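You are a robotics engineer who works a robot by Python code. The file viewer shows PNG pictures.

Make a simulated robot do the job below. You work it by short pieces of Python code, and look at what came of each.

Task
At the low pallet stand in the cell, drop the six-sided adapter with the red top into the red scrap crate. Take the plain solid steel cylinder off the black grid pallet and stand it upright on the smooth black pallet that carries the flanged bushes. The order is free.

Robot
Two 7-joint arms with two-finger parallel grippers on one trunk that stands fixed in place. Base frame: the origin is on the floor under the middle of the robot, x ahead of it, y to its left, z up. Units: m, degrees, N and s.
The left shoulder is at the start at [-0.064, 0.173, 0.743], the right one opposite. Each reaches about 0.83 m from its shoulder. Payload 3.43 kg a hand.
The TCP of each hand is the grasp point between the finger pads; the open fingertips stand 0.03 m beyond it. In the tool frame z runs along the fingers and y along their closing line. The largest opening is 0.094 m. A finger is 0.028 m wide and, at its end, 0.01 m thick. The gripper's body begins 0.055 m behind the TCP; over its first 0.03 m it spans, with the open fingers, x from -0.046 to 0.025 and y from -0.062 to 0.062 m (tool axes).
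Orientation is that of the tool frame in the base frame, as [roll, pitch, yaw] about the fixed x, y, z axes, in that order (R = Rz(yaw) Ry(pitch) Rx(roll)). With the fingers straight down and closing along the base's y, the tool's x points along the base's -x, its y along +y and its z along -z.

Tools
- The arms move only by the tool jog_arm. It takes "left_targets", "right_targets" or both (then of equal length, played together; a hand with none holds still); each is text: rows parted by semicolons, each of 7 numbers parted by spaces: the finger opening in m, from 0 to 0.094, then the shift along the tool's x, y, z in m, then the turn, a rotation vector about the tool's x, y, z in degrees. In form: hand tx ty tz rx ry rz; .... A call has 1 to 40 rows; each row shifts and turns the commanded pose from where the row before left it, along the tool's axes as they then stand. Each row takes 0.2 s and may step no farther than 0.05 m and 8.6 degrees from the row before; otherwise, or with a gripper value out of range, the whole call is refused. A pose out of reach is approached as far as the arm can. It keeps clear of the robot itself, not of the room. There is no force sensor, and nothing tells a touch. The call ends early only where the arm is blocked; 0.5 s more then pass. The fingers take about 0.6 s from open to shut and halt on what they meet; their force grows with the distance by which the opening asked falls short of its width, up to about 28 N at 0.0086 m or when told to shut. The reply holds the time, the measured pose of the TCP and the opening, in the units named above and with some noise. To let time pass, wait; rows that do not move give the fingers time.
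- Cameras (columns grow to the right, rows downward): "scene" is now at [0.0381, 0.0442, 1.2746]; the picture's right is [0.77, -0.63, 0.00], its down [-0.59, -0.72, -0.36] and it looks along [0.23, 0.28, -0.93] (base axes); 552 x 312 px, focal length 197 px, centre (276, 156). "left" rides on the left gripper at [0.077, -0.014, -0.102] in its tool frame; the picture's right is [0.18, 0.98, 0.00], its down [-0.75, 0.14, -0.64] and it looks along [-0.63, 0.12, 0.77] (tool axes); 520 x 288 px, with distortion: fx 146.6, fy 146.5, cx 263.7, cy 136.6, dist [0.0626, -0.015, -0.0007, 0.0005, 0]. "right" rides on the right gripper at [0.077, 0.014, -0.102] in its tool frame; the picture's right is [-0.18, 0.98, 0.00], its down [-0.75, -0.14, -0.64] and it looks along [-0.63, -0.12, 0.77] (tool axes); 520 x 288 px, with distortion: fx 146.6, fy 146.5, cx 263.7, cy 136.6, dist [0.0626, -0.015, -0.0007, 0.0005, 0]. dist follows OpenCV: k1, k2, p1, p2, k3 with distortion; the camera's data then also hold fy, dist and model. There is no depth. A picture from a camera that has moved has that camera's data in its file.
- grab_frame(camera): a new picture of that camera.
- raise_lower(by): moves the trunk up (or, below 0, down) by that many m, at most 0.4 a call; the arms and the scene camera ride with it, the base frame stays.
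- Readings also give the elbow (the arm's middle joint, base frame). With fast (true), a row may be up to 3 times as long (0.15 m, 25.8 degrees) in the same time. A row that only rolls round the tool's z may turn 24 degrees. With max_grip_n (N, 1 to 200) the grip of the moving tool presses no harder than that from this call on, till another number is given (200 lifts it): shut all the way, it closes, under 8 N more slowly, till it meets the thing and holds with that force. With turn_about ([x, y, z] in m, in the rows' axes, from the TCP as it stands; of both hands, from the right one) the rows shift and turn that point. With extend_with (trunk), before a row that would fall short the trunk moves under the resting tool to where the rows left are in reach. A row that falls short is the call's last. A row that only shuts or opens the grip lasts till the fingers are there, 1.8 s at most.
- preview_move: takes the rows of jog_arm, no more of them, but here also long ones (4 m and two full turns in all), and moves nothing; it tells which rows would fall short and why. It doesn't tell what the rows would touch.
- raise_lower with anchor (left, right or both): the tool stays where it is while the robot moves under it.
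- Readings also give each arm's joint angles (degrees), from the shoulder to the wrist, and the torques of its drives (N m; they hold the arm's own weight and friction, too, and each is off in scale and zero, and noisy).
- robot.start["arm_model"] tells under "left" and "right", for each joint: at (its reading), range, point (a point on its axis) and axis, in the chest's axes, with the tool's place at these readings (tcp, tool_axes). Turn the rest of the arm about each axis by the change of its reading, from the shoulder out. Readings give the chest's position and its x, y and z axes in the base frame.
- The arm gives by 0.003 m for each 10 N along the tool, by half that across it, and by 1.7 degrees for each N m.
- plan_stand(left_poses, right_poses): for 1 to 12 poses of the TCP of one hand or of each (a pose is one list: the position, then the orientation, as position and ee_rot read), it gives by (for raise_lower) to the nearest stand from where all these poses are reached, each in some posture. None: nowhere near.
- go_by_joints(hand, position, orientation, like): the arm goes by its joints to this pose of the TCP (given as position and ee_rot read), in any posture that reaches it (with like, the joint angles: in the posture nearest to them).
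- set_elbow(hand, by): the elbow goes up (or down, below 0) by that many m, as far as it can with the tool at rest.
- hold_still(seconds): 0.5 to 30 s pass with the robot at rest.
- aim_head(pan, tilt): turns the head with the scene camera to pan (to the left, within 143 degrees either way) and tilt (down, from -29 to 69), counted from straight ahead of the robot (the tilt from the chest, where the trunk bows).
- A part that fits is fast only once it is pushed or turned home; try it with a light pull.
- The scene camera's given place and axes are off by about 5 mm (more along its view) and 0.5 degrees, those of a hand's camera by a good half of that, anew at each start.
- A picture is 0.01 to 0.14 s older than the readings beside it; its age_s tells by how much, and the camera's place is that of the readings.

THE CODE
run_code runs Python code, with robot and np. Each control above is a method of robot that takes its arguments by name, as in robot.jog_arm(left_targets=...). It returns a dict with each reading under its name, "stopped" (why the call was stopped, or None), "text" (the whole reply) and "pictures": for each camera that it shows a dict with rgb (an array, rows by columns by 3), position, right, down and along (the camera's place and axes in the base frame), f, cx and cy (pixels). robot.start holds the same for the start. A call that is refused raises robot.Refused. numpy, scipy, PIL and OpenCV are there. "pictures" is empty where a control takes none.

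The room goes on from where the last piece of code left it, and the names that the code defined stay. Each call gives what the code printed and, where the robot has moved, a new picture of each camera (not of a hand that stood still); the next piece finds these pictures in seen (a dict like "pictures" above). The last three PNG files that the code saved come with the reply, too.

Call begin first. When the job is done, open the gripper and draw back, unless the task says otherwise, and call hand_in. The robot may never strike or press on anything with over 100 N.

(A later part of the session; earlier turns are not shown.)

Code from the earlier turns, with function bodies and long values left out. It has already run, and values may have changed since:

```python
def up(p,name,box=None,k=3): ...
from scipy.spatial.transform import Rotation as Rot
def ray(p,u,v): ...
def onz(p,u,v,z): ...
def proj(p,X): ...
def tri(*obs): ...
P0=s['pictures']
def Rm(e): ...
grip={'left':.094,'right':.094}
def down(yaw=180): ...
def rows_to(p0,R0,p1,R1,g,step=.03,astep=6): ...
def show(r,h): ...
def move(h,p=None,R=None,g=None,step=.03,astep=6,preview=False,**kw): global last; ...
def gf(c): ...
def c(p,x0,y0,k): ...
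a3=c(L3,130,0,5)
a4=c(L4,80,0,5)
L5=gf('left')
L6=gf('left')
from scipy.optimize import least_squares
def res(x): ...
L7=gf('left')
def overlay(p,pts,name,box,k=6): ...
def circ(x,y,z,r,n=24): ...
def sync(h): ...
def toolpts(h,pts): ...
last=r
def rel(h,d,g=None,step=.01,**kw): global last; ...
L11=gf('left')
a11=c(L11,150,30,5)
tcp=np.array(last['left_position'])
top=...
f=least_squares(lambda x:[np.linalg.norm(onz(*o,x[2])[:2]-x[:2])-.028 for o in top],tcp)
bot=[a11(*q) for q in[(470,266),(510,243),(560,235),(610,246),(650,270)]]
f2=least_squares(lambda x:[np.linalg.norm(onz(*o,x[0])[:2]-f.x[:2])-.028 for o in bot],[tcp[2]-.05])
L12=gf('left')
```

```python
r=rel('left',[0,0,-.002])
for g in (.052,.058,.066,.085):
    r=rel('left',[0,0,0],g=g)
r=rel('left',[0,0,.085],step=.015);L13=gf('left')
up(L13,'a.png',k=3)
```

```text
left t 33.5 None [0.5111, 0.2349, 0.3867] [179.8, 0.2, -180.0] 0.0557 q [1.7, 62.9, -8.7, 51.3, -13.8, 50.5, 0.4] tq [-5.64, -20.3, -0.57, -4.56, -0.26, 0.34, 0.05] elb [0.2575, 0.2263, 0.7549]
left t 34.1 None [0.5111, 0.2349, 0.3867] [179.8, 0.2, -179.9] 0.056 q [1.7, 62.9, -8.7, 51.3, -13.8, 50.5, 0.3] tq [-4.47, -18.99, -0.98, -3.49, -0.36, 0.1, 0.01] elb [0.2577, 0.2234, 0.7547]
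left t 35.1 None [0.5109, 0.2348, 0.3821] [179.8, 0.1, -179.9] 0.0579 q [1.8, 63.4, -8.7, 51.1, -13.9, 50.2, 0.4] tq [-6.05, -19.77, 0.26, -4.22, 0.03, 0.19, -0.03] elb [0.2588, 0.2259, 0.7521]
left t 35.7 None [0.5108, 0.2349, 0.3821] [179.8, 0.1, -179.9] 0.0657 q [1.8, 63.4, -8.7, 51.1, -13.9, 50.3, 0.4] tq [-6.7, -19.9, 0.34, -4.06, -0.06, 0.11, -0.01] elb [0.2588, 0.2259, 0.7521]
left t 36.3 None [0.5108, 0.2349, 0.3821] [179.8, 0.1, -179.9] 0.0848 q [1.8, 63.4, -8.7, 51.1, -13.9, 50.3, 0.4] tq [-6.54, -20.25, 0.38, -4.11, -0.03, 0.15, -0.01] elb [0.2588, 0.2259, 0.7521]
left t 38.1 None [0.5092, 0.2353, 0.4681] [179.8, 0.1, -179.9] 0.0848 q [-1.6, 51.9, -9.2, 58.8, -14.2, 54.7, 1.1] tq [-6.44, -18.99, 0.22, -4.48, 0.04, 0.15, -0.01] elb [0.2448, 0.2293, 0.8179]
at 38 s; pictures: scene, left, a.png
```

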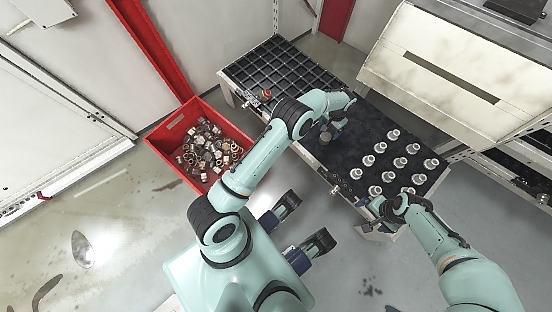

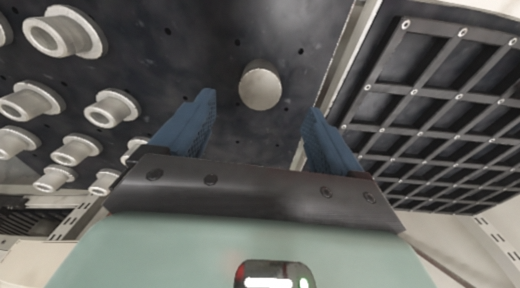

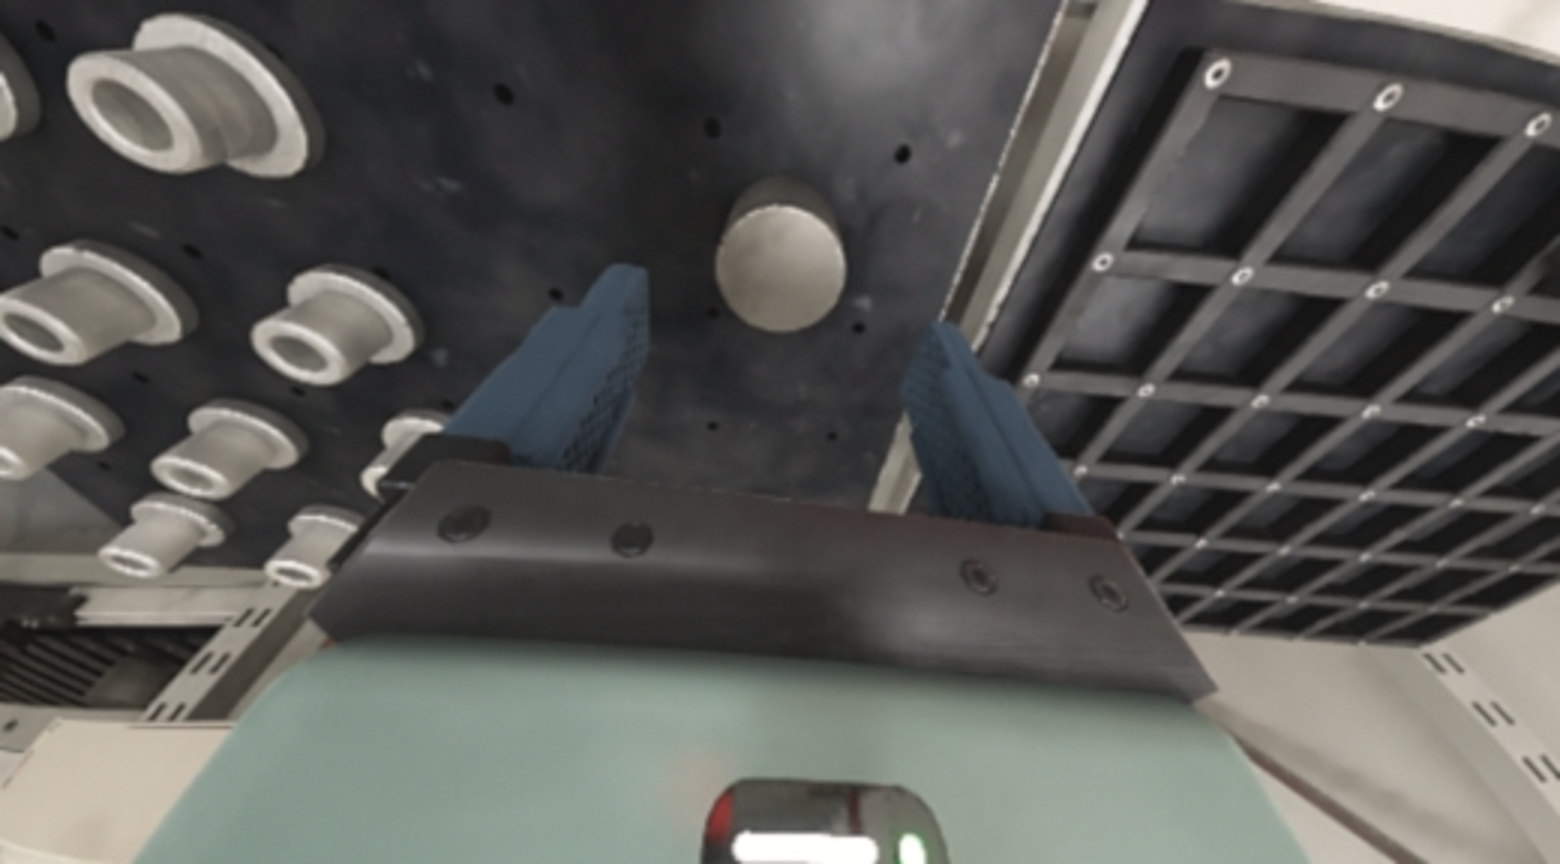

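```python
b5=c(L5,300,70,8);b6=c(L6,330,70,8)
H={('t',-1):[b5(825,415),b6(1160,472),a11(970,305),a4(972,522),a3(1062,572)],
('t',0):[b5(1062,412),b6(1425,470),a11(1128,288),a4(1072,508),a3(1192,566)],
('t',1):[b5(1168,515),b6(1502,568),a11(1220,372),a4(1152,578),a3(1268,626)],
('b',-1):[b5(825,292),b6(1140,348),a11(995,222),a4(1015,455)],
('b',0):[b5(1060,287),b6(1395,345),a11(1143,198),a4(1108,426),a3(1208,480)],
('b',1):[a11(1230,285),a4(1190,495),a3(1279,548)],
('red',0):[b5(922,574),b6(1255,624),a11(1043,432),a4(1032,629),a3(1125,676)]}
for k,v in H.items(): print(k,tri(*v))
def hp(x,k):
    C=x[:3];R=Rot.from_rotvec(x[3:6]);r,h,hr=x[6:9]
    if k[0]=='red': return C+R.apply([0,0,hr])
    a=np.pi-k[1]*np.pi/3
    return C+R.apply([r*np.cos(a),r*np.sin(a),h/2 if k[0]=='t' else -h/2])
def res(x): return np.concatenate([proj(p,hp(x,k))-[u,v] for k,vv in H.items() for p,u,v in vv])
f=least_squares(res,[.435,.625,.37,.3,.3,0,.032,.03,.03]);hx=f.x
print(hx.round(4),np.abs(f.fun).max(),f.fun.std());RH=Rot.from_rotvec(hx[3:6]);print('axis',RH.apply([0,0,1]).round(3))
for i in range(6):
    a=np.pi-i*np.pi/3;n=RH.apply([np.cos(a+np.pi/6),np.sin(a+np.pi/6),0])
    print(i,hp(hx,('t',i)).round(4),hp(hx,('b',i)).round(4),'normal',n.round(3))
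overlay(L11,[hp(hx,(t,i)) for t in 'tb' for i in range(6)]+[hp(hx,('red',0))],'a.png',(300,40,430,150),k=9)
```

```text
('t', -1) (array([0.4282, 0.594 , 0.3764]), [0.0007, 0.0001, 0.001, 0.0004, 0.001])
('t', 0) (array([0.4131, 0.6168, 0.3912]), [0.0005, 0.0008, 0.001, 0.0005, 0.0012])
('t', 1) (array([0.4249, 0.6419, 0.4002]), [0.0005, 0.0004, 0.0018, 0.0008, 0.0008])
('b', -1) (array([0.4149, 0.6063, 0.3476]), [0.0018, 0.0011, 0.001, 0.0032])
('b', 0) (array([0.3989, 0.6266, 0.3656]), [0.0002, 0.0006, 0.0009, 0.0003, 0.0005])
('b', 1) (array([0.412 , 0.6539, 0.3742]), [0.0017, 0.0013, 0.0009])
('red', 0) (array([0.4482, 0.6156, 0.3976]), [0.0004, 0.0008, 0.001, 0.0005, 0.0008])
[0.4347 0.6282 0.3686 0.425  0.3874 0.144  0.0314 0.0331 0.0345] 1.7428926939897167 0.6569213142483566
axis [ 0.395 -0.373  0.839]
0 [0.4124 0.6153 0.393 ] [0.3993 0.6276 0.3652] normal [-0.766 -0.638  0.077]
1 [0.4253 0.6432 0.3993] [0.4122 0.6556 0.3716] normal [-0.822  0.264  0.504]
2 [0.4541 0.65   0.3888] [0.441  0.6623 0.361 ] normal [-0.056  0.902  0.428]
3 [0.47   0.6288 0.3719] [0.4569 0.6412 0.3441] normal [ 0.766  0.638 -0.077]
4 [0.4571 0.6009 0.3655] [0.444  0.6133 0.3378] normal [ 0.822 -0.264 -0.504]
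5 [0.4283 0.5942 0.3761] [0.4153 0.6065 0.3483] normal [ 0.056 -0.902 -0.428]
at 38 s; pictures: a.png
```

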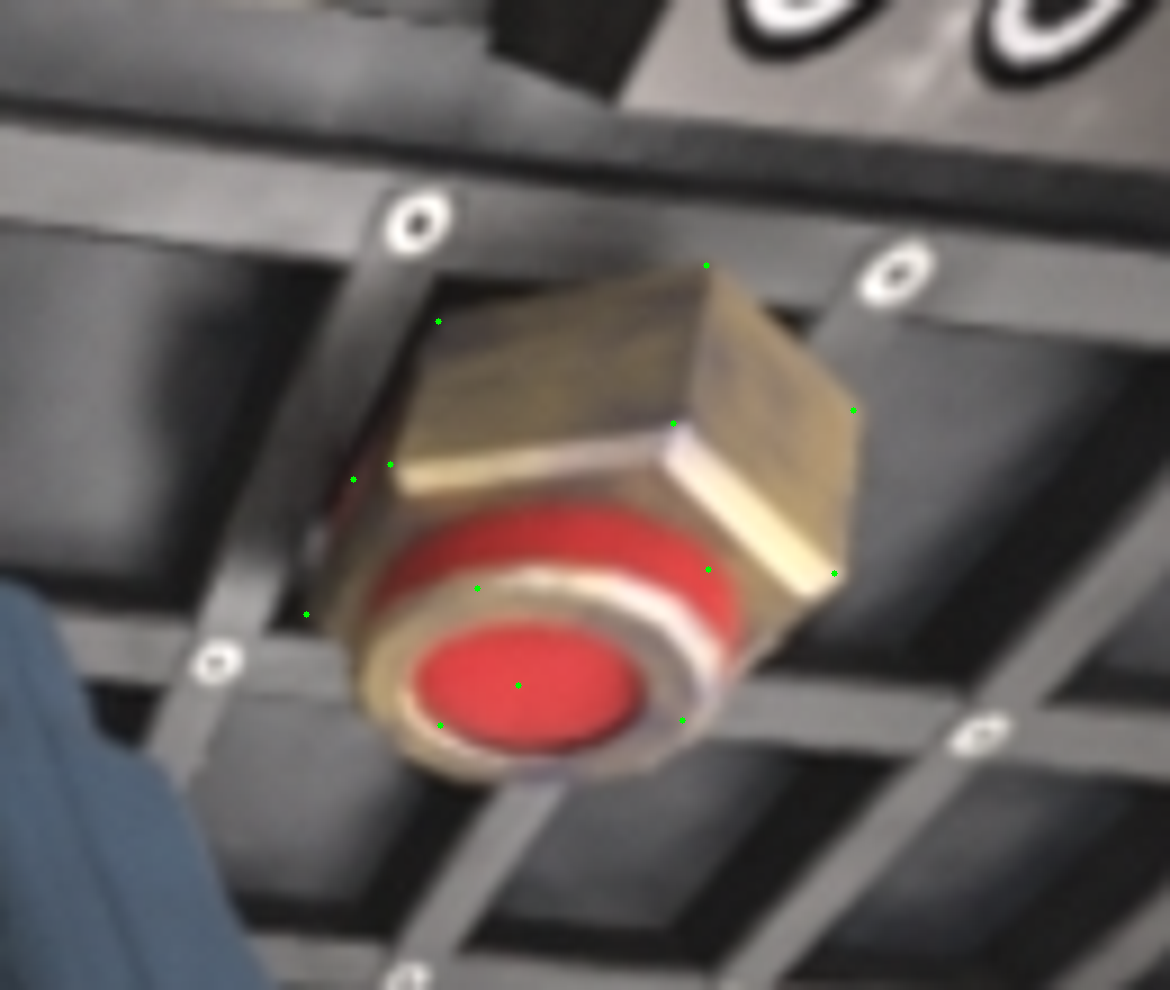

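```python
# finger inner face outline in the tool frame (from L7, opening .0938, TCP as read then)
T7=np.array([0.4431,0.488,0.4252]);R7=Rm([-179.9,-0.1,180.0]);a7=c(L7,150,30,6)
for s_,pts in((-1,[(360,355),(368,510),(335,600),(262,760)]),(1,[(992,472),(930,600),(945,690),(1000,845)])):
    for q in pts:
        o,d=ray(*a7(*q));o=R7.inv().apply(o-T7);d=R7.inv().apply(d);t=(s_*.0469-o[1])/d[1];print(s_,q,(o+t*d).round(4))
yv=RH.apply([np.cos(np.pi/2),np.sin(np.pi/2),0]);print(yv)
def graspR(zx):
    z0=np.array([0,0,-1.]);z0-=yv*(z0@yv);z0/=np.linalg.norm(z0);x0=np.cross(yv,z0)
    z=z0*np.sqrt(1-zx**2)-x0*zx;return Rot.from_matrix(np.column_stack([np.cross(yv,z),yv,z]))
for zx in(0,.1,.15,.2,.3):
    R=graspR(zx);tip=np.array([.432,.627,.372]);p=tip-R.apply([0,0,.03])
    print(zx,R.apply([0,0,1]).round(2),p.round(3),R.as_euler('xyz',degrees=True).round(1),end=' ');move('left',p,R,preview=True)
```

```text
-1 (360, 355) [ 0.0224 -0.0469  0.0157]
-1 (368, 510) [-0.0018 -0.0469  0.0151]
-1 (335, 600) [-0.0058 -0.0469 -0.0024]
-1 (262, 760) [-0.008  -0.0469 -0.0306]
1 (992, 472) [0.0188 0.0469 0.0211]
1 (930, 600) [-0.0071  0.0469  0.0219]
1 (945, 690) [-0.0114  0.0469  0.0033]
1 (1000, 845) [-0.0109  0.0469 -0.0277]
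[-0.05575869  0.90224618  0.42760122]
0 [-0.03  0.43 -0.9 ] [0.433 0.614 0.399] [ 154.7    0.  -176.5] left hand would fall short: row 14 (row 14: the arm is stretched; short by 0.01 m and 1.0 degrees; no clear posture reaches the last pose from here; it does with the tool turned by [22.0, -18.0, -9.0] degrees about the base axes; with extend_with the robot looks for a place from which the rows are in reach)
0.1 [ 0.07  0.43 -0.9 ] [0.43  0.614 0.399] [ 154.6    5.2 -178.9] every row is in reach
0.15 [ 0.12  0.43 -0.89] [0.428 0.614 0.399] [154.4   7.8 179.8] every row is in reach
0.2 [ 0.17  0.43 -0.89] [0.427 0.614 0.399] [154.2  10.4 178.5] every row is in reach
0.3 [ 0.27  0.43 -0.86] [0.424 0.614 0.398] [153.6  15.7 175.9] every row is in reach
at 38 s; pictures: scene
```

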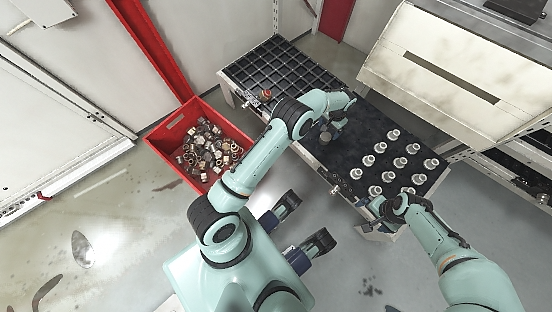

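```python
RG=graspR(.17);zG=RG.apply([0,0,1])
tip=np.array([.433,.6265,.375]);tip-=yv*((tip-hx[:3])@yv);print(tip)
pG=tip-.03*zG;print(pG)
sync('left')
r=move('left',[.42,.45,.48],down(),g=0.0)
La=gf('left')
r=move('left',pG-.07*zG,RG,g=.07,step=.02,astep=4);L14=gf('left')
hexpts=[hp(hx,(t,i)) for t in 'tb' for i in range(6)]+[hp(hx,('red',0))]
up(La,'b.png',(190,50,340,190),k=6)
overlay(L14,hexpts,'a.png',(150,30,400,180))
```

```text
[0.4330713  0.62534626 0.37445321]
[0.42876076 0.61241444 0.40117749]
left t 40.1 None [0.4221, 0.4506, 0.4778] [-179.8, 0.0, 179.9] 0.0 q [23.2, 41.0, -5.4, 66.4, -9.3, 51.4, -24.7] tq [-3.15, -19.97, 0.0, -4.61, -0.06, 0.11, 0.02] elb [0.193, 0.3398, 0.839]
left t 42.0 None [0.4211, 0.5832, 0.4615] [154.7, 8.8, 179.1] 0.0701 q [21.6, 45.7, -20.6, 65.4, -21.4, 27.7, -15.0] tq [-3.57, -20.43, -1.79, -4.28, -0.33, -0.21, 0.02] elb [0.2029, 0.3413, 0.8198]
at 42 s; pictures: scene, left, b.png, a.png
```

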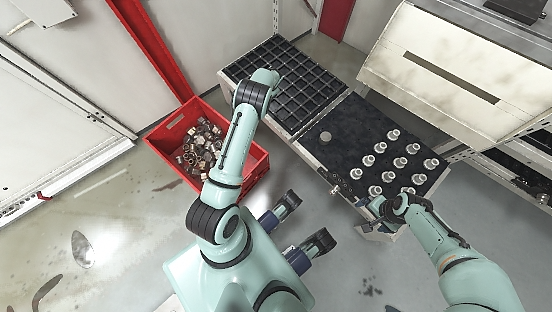

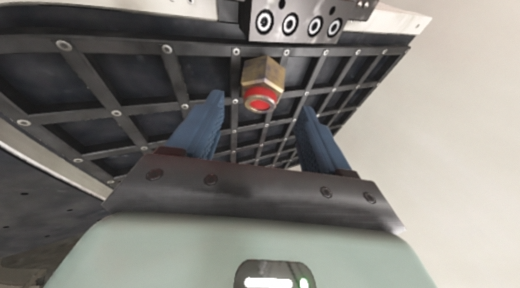

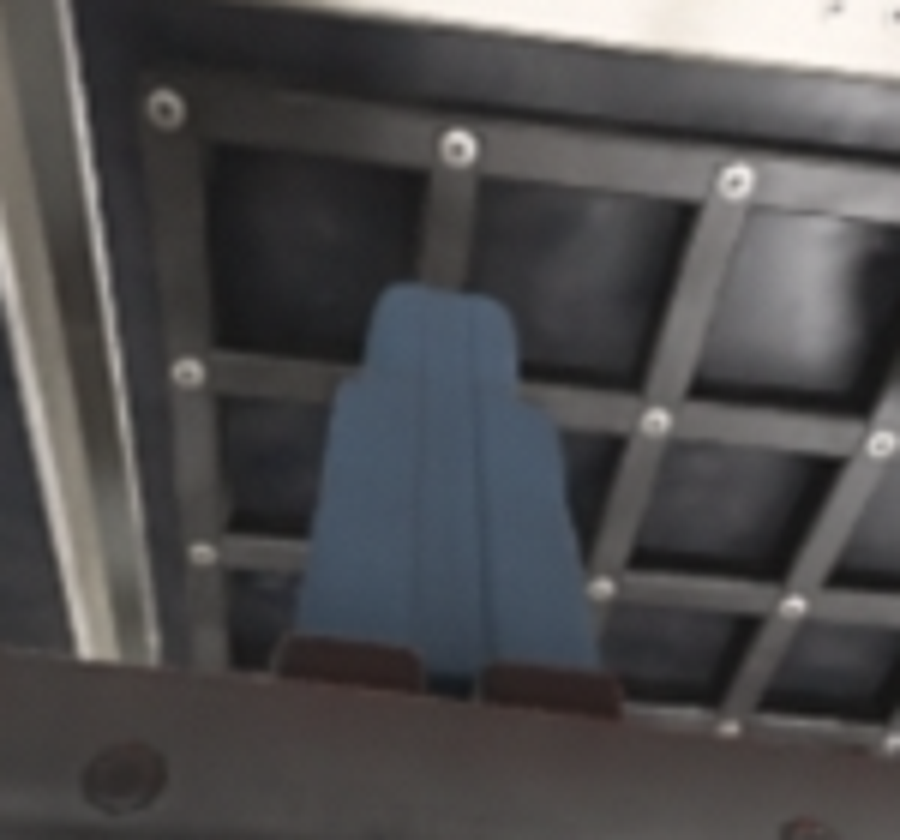

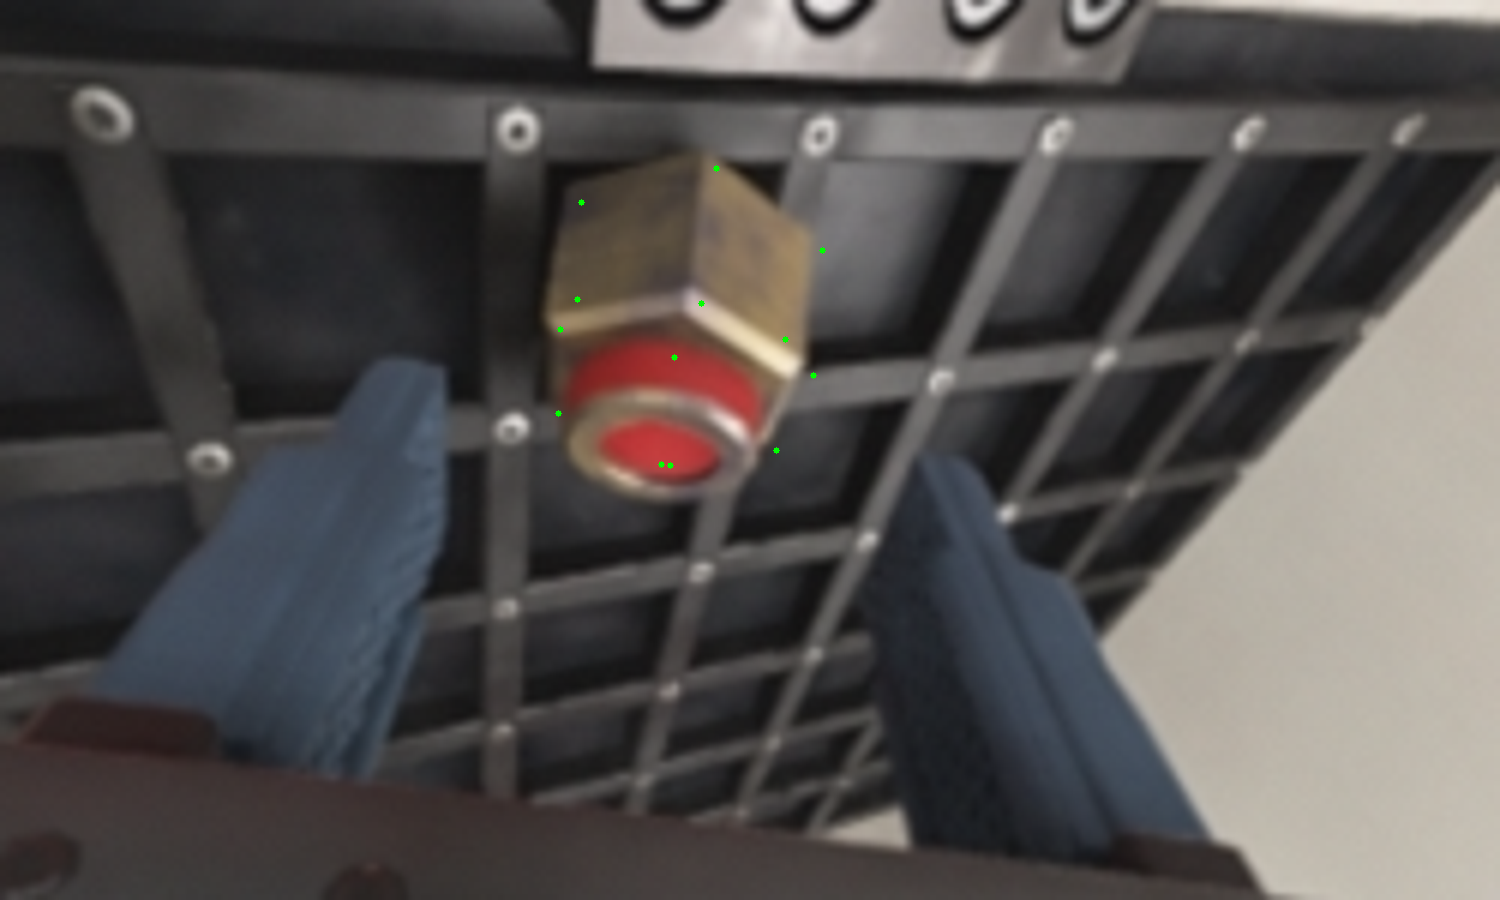

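```python
sync('left')
r=move('left',pG-.03*zG,RG,g=.07,step=.01);r=robot.hold_still(seconds=.5);last=r;show(r,'left');L15=gf('left')
overlay(L15,hexpts,'a.png',(170,40,370,170),k=7)
print(L15['position'],toolpts('left',[.077,-.014,-.102]))
```

```text
left t 43.3 None [0.4225, 0.5981, 0.4278] [154.3, 9.0, 179.6] 0.0701 q [25.2, 52.3, -19.1, 57.7, -20.1, 27.9, -15.9] tq [-2.56, -20.53, -1.32, -4.89, -0.2, -0.27, -0.06] elb [0.2019, 0.3522, 0.7817]
left t 43.8 None [0.4228, 0.598, 0.428] [154.3, 9.1, 179.7] 0.0701 q [25.2, 52.3, -19.1, 57.7, -20.2, 27.8, -15.9] tq [-2.93, -21.14, -1.75, -4.47, -0.23, -0.18, -0.02] elb [0.2019, 0.3522, 0.7817]
[0.3339 0.5438 0.4994] [0.33289664 0.54162165 0.50058008]
at 44 s; pictures: scene, left, a.png
```

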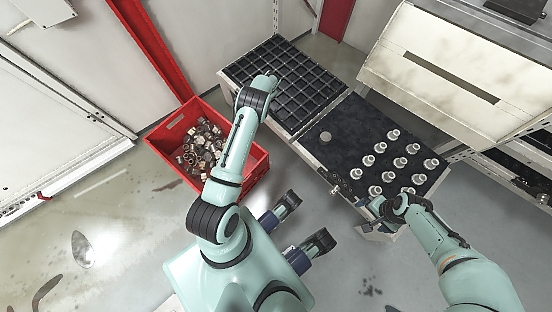

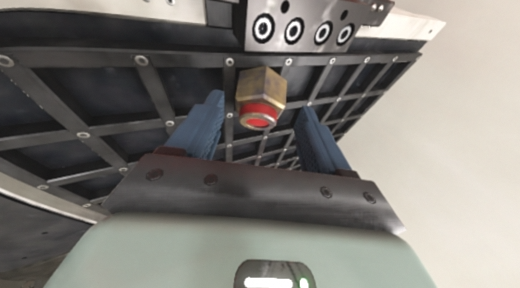

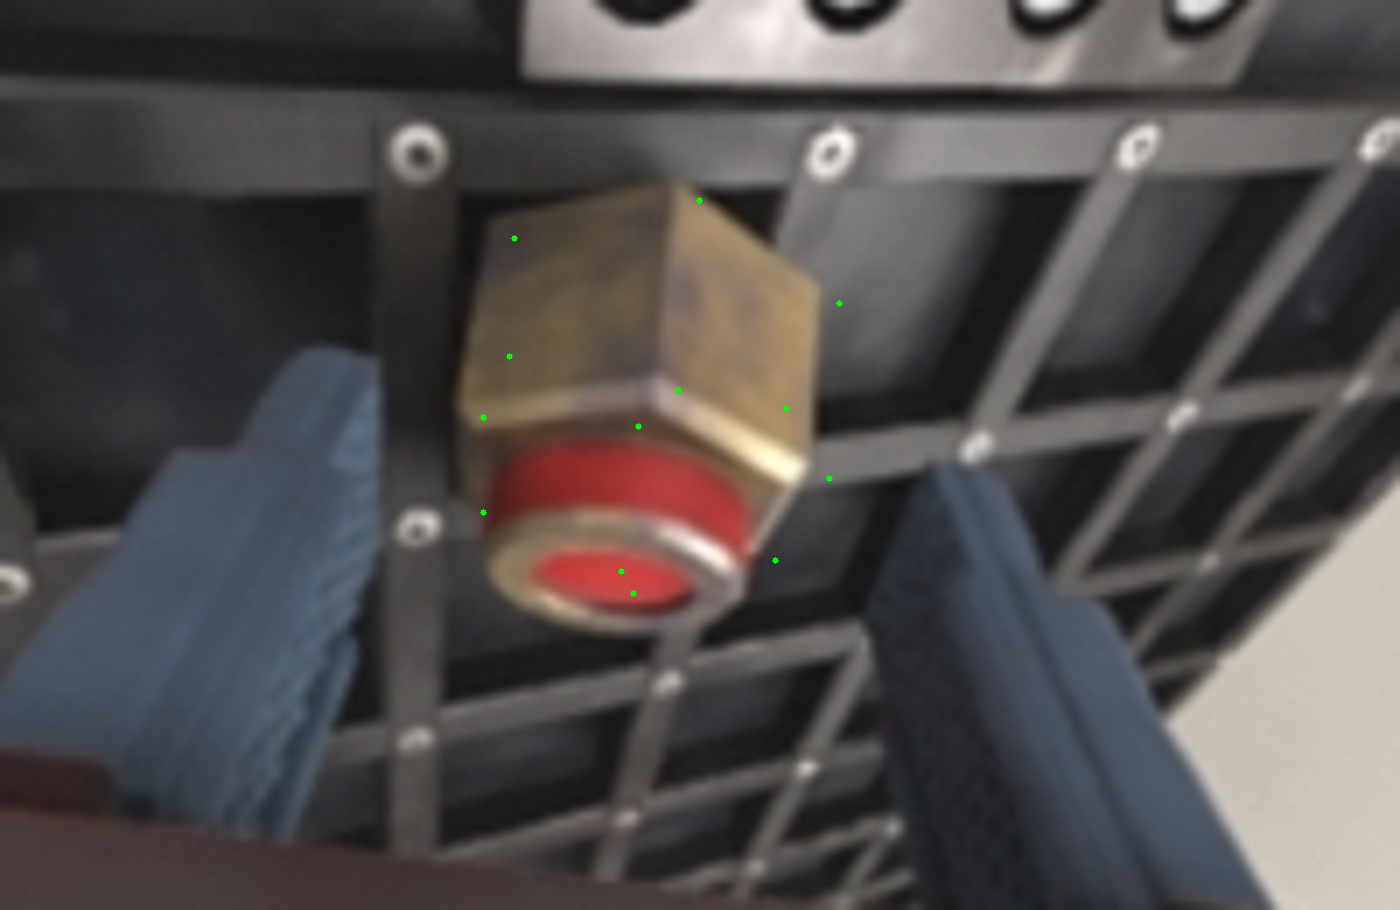

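```python
a15=c(L15,170,40,7)
O={('t',-1):a15(460,402),('t',0):a15(660,378),('t',1):a15(806,464),('b',-1):a15(490,218),('b',0):a15(678,181),('b',1):a15(819,286),('red',0):a15(612,577)}
f=least_squares(lambda d:np.concatenate([proj(p,hp(hx,k)+d)-[u,v] for k,(p,u,v) in O.items()]),[0,0,0]);print(f.x,f.fun.round(1))
Cc=hx[:3]+f.x
def cam2tool(p,X):
    A=np.array([p['right'],p['down'],p['along']]);xc=A@(X-p['position'])
    L=P0['left'];A0=np.array([L['right'],L['down'],L['along']]);Xw=L['position']+A0.T@xc
    return Rm(robot.start['left_ee_rot']).inv().apply(Xw-np.array(robot.start['left_position']))
print('hex centre in tool',cam2tool(L15,Cc))
print('held cyl in tool',cam2tool(L11,np.array([0.44729265,0.49083039,0.45465061])))
o,d=ray(*c(La,190,50,6)(446,290));print('closed tip',cam2tool(La,o+d*.148))
for i in range(6):print(i,cam2tool(L15,hp(hx,('t',i))+f.x).round(4),cam2tool(L15,hp(hx,('b',i))+f.x).round(4))
print('rivet',cam2tool(L15,onz(*a15(418,153),.352)),cam2tool(L15,onz(*a15(418,527),.352)))
```

```text
[-0.0014061  -0.00309387 -0.00222732] [-0.  -0.2 -0.8 -0.7  0.4 -0.1  0.3  0.4 -0.1  0.1  0.2  0.3  0.1  0.4]
hex centre in tool [ 0.0009434  -0.00259928  0.06662533]
held cyl in tool [-0.00021046 -0.00133722  0.00457384]
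closed tip [ 0.0156281  -0.00103896  0.03252051]
0 [ 0.019  -0.0025  0.0361] [ 0.0363 -0.0024  0.0642]
1 [0.0055 0.0246 0.0443] [0.0228 0.0247 0.0725]
2 [-0.0213  0.0245  0.0608] [-0.0039  0.0245  0.089 ]
3 [-0.0345 -0.0028  0.069 ] [-0.0171 -0.0027  0.0972]
4 [-0.0209 -0.0299  0.0608] [-0.0036 -0.0298  0.0889]
5 [ 0.0058 -0.0297  0.0443] [ 0.0232 -0.0297  0.0724]
rivet [ 0.03427069 -0.03929624  0.05920597] [-0.03534292 -0.03931466  0.07153396]
at 44 s; pictures: none, as the robot has not moved
```

```python
r=rel('left',RG.apply([0,-.0014,.016]),g=.066,step=.006)
r=rel('left',RG.apply([0,0,.007]),step=.004)
r=rel('left',RG.apply([0,0,.005]),step=.003)
L16=gf('left');up(L16,'a.png',(170,40,370,170),k=7)
```

```text
left t 44.8 None [0.4248, 0.6041, 0.411] [154.3, 9.1, 179.7] 0.0664 q [26.7, 55.3, -18.2, 53.6, -19.7, 28.6, -16.6] tq [-2.99, -21.54, -1.6, -4.49, -0.23, -0.31, -0.08] elb [0.2056, 0.3562, 0.7624]
left t 45.6 None [0.4258, 0.6088, 0.4062] [154.3, 9.1, 179.7] 0.0664 q [27.4, 56.6, -17.7, 51.6, -19.4, 29.2, -17.1] tq [-2.34, -20.72, -1.5, -4.76, -0.2, -0.13, -0.05] elb [0.207, 0.3568, 0.7566]
left t 46.3 None [0.4273, 0.6087, 0.4021] [154.3, 9.0, 179.7] 0.0664 q [27.9, 57.8, -17.4, 49.9, -19.2, 29.6, -17.3] tq [-2.59, -20.93, -1.36, -4.83, -0.2, -0.13, -0.03] elb [0.2063, 0.3601, 0.7476]
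at 46 s; pictures: scene, left, a.png
```

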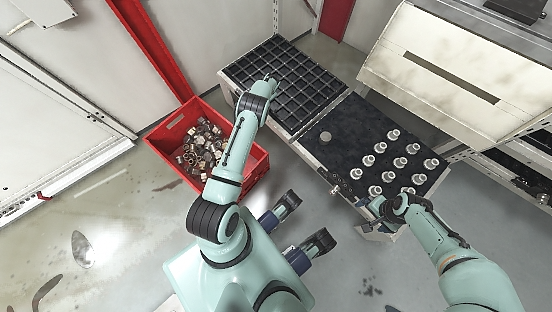

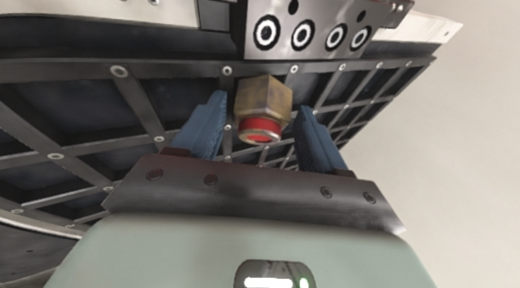

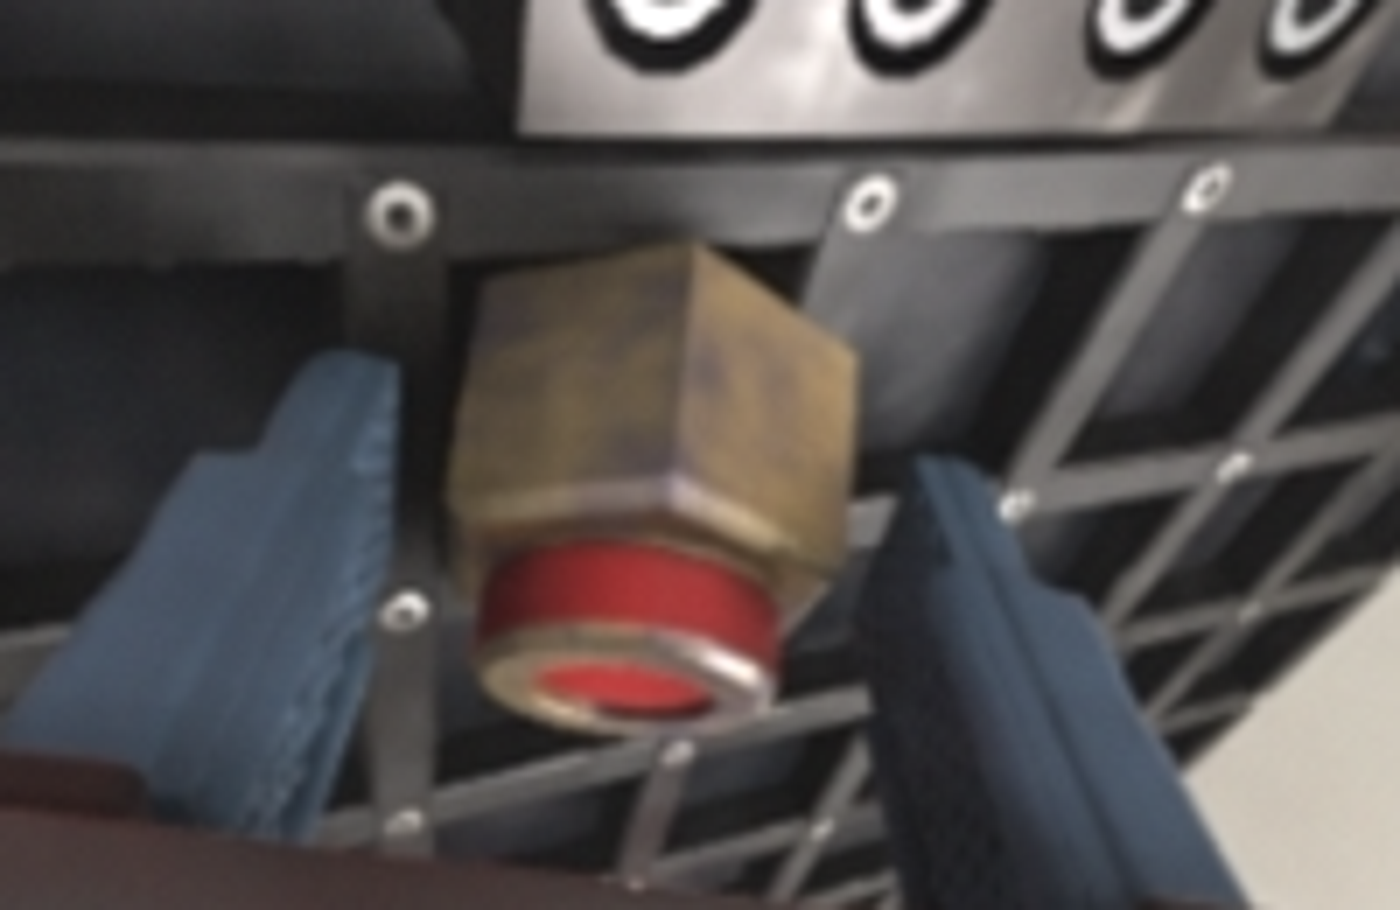

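```python
for i in range(2):
    r=rel('left',RG.apply([0,0,.002]))
    if r['left_joint torques'][1]>-19.6:
        r=rel('left',RG.apply([0,0,-.0015]));break
r=rel('left',[0,0,0],g=.058)
r=rel('left',[0,0,0],g=0.0)
r=robot.hold_still(seconds=.5);last=r;show(r,'left')
L17=gf('left');up(L17,'a.png',(170,40,370,170),k=7)
```

```text
left t 46.9 None [0.4274, 0.6099, 0.4006] [154.3, 9.2, 179.5] 0.0664 q [28.2, 58.3, -17.2, 49.2, -19.1, 29.7, -17.6] tq [-2.6, -20.94, -1.39, -4.89, -0.21, -0.22, 0.0] elb [0.2036, 0.361, 0.7445]
left t 47.4 None [0.4285, 0.6109, 0.3981] [154.3, 9.2, 179.5] 0.0664 q [28.4, 58.8, -17.1, 48.3, -19.1, 30.0, -17.7] tq [-2.47, -20.81, -1.83, -4.86, -0.17, -0.17, -0.05] elb [0.2063, 0.3629, 0.7394]
left t 48.0 None [0.4284, 0.6109, 0.3981] [154.3, 9.2, 179.7] 0.0581 q [28.4, 58.8, -17.0, 48.3, -19.1, 30.0, -17.7] tq [-2.71, -21.42, -1.74, -4.64, -0.23, -0.19, -0.03] elb [0.2063, 0.3629, 0.7394]
left t 49.1 None [0.4277, 0.6123, 0.3985] [154.3, 9.2, 179.7] 0.055 q [28.5, 58.8, -16.9, 48.2, -19.0, 30.1, -17.9] tq [-3.01, -20.82, -1.36, -4.64, -0.19, -0.09, -0.05] elb [0.2063, 0.3629, 0.7394]
left t 49.6 None [0.4277, 0.6123, 0.3985] [154.3, 9.2, 179.7] 0.055 q [28.5, 58.8, -16.9, 48.2, -19.0, 30.1, -17.9] tq [-2.84, -21.06, -1.65, -4.39, -0.2, -0.17, -0.06] elb [0.2063, 0.3629, 0.7394]
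at 50 s; pictures: scene, left, a.png
```

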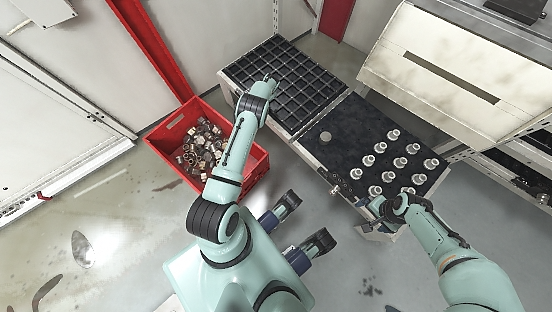

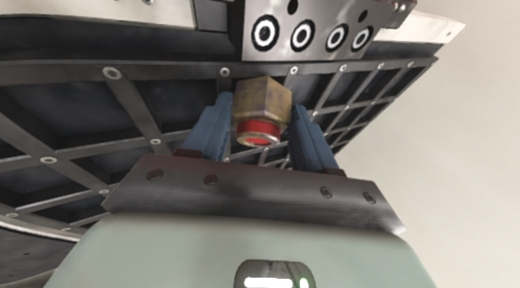

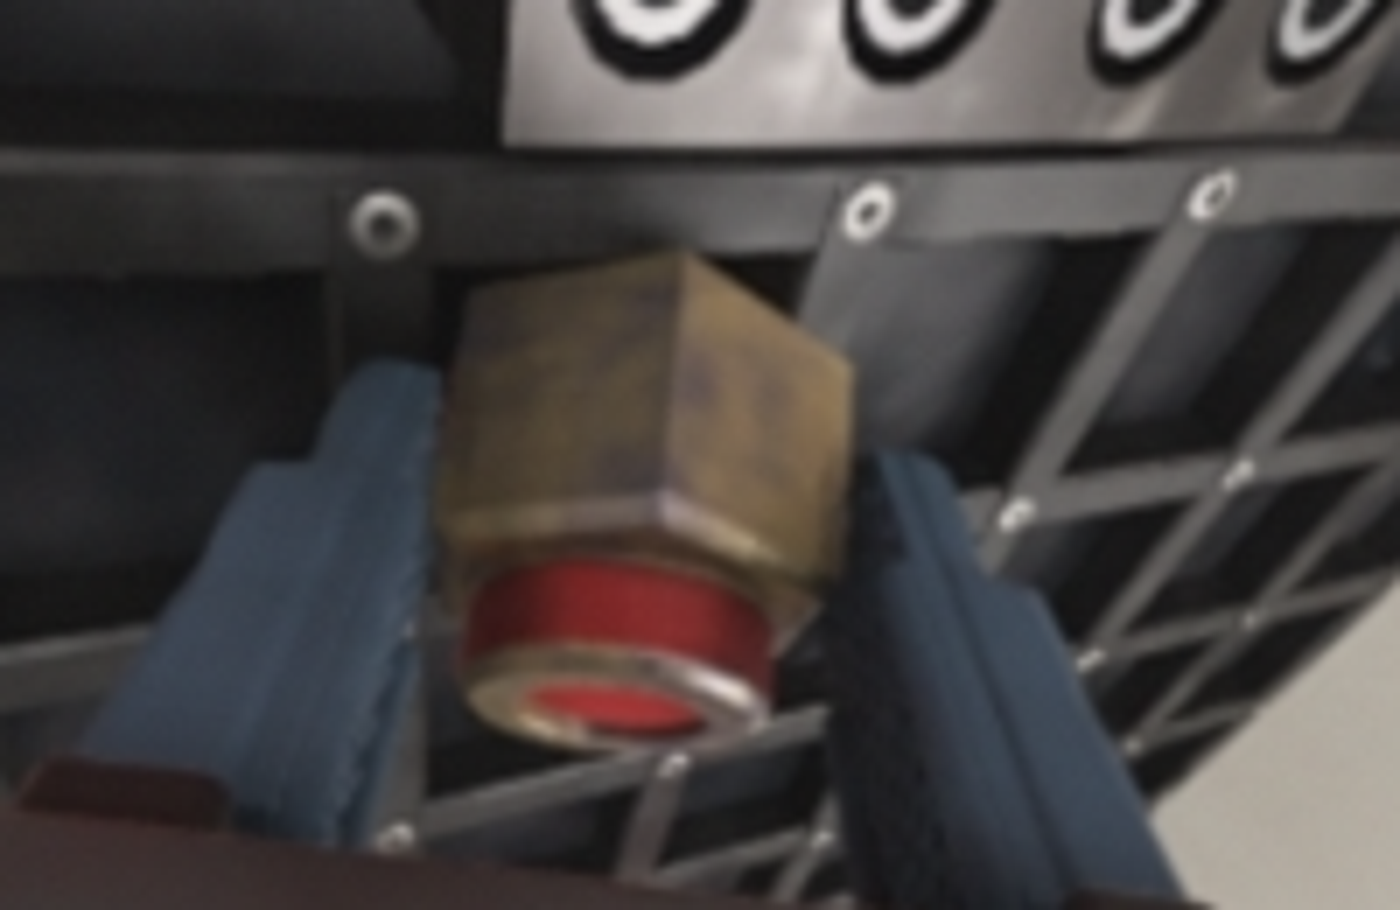

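```python
r=rel('left',[0.001,-.001,.012],step=.003);L18=gf('left');up(L18,'a.png',(170,40,370,170),k=6)
r=rel('left',[0.001,-.002,.02],step=.004);L19=gf('left');up(L19,'b.png',(170,40,370,170),k=6)
```

```text
left t 51.2 None [0.4291, 0.6093, 0.4102] [154.5, 8.9, 179.6] 0.055 q [28.0, 56.9, -17.0, 49.8, -19.1, 30.6, -18.0] tq [-3.79, -26.71, -2.69, -7.15, -0.67, -0.8, 0.05] elb [0.2035, 0.3595, 0.7537]
left t 52.7 None [0.4313, 0.6071, 0.4301] [154.6, 9.0, 179.7] 0.055 q [26.8, 53.8, -17.3, 52.6, -19.3, 31.2, -18.0] tq [-3.45, -27.03, -2.44, -7.24, -0.62, -0.84, 0.07] elb [0.2049, 0.3567, 0.7693]
at 53 s; pictures: scene, left, a.png, b.png
```

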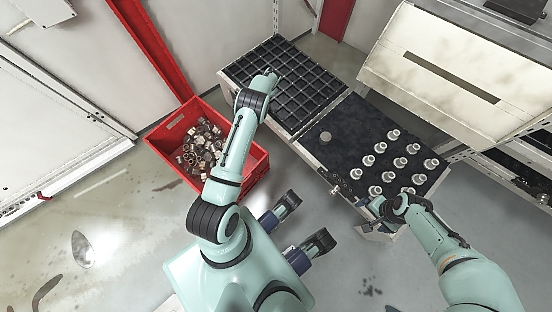

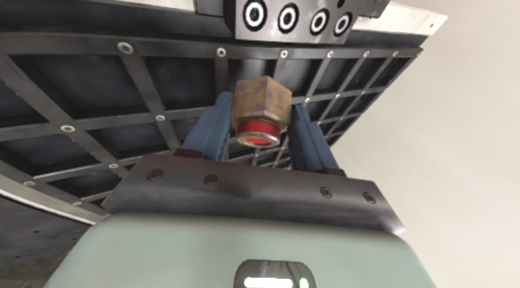

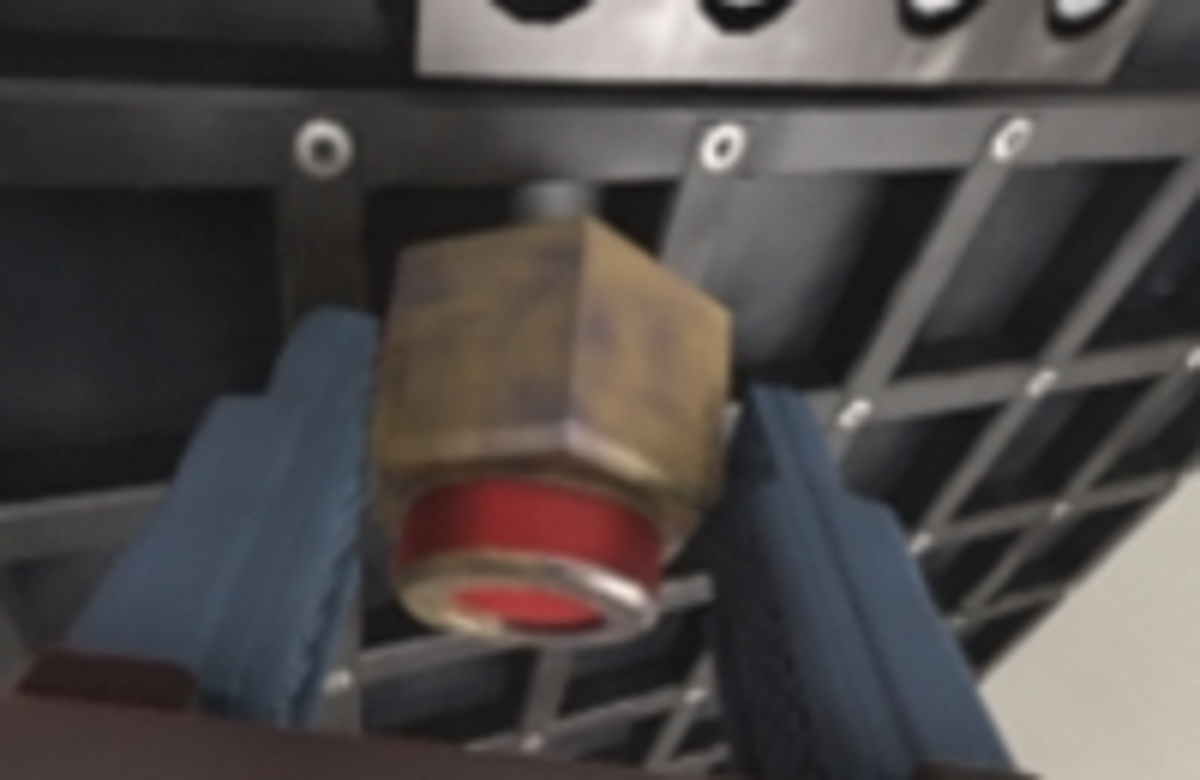

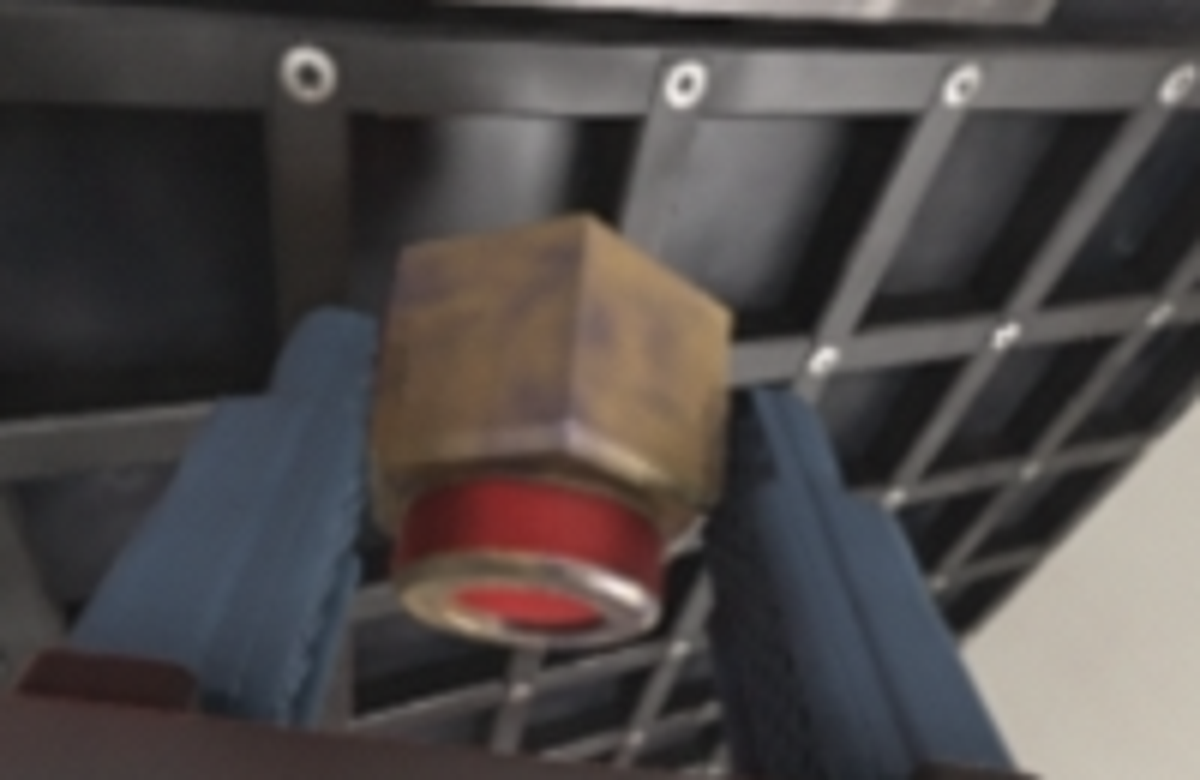

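```python
r=rel('left',[-.005,-.015,.045],step=.01)
r=move('left',[.16,.52,.47],down(),step=.015,astep=2);L20=gf('left')
r=move('left',[.10,.50,.42],down(),step=.012);L21=gf('left');S2=gf('scene')
up(L20,'a.png',k=3);up(L21,'b.png',k=3)
```

```text
left t 54.8 None [0.4246, 0.5937, 0.4758] [154.5, 8.8, 179.8] 0.055 q [23.0, 45.5, -19.3, 62.0, -20.6, 30.8, -16.6] tq [-3.08, -25.02, -2.25, -7.57, -0.51, -0.66, -0.02] elb [0.1986, 0.3482, 0.818]
left t 59.6 None [0.1603, 0.5198, 0.4697] [179.6, 0.1, -179.9] 0.055 q [58.7, 20.5, 4.3, 110.4, -2.7, 24.5, -55.2] tq [0.33, -19.0, -0.63, -3.63, 0.0, -0.08, -0.05] elb [0.0735, 0.389, 0.9271]
left t 61.3 None [0.0998, 0.5005, 0.4196] [179.6, 0.2, -179.9] 0.055 q [67.4, 25.5, 7.5, 118.9, -0.8, 11.3, -63.0] tq [1.21, -17.83, -0.15, -1.98, 0.03, -0.02, 0.0] elb [0.0565, 0.4163, 0.9082]
at 61 s; pictures: scene, left, a.png, b.png
```

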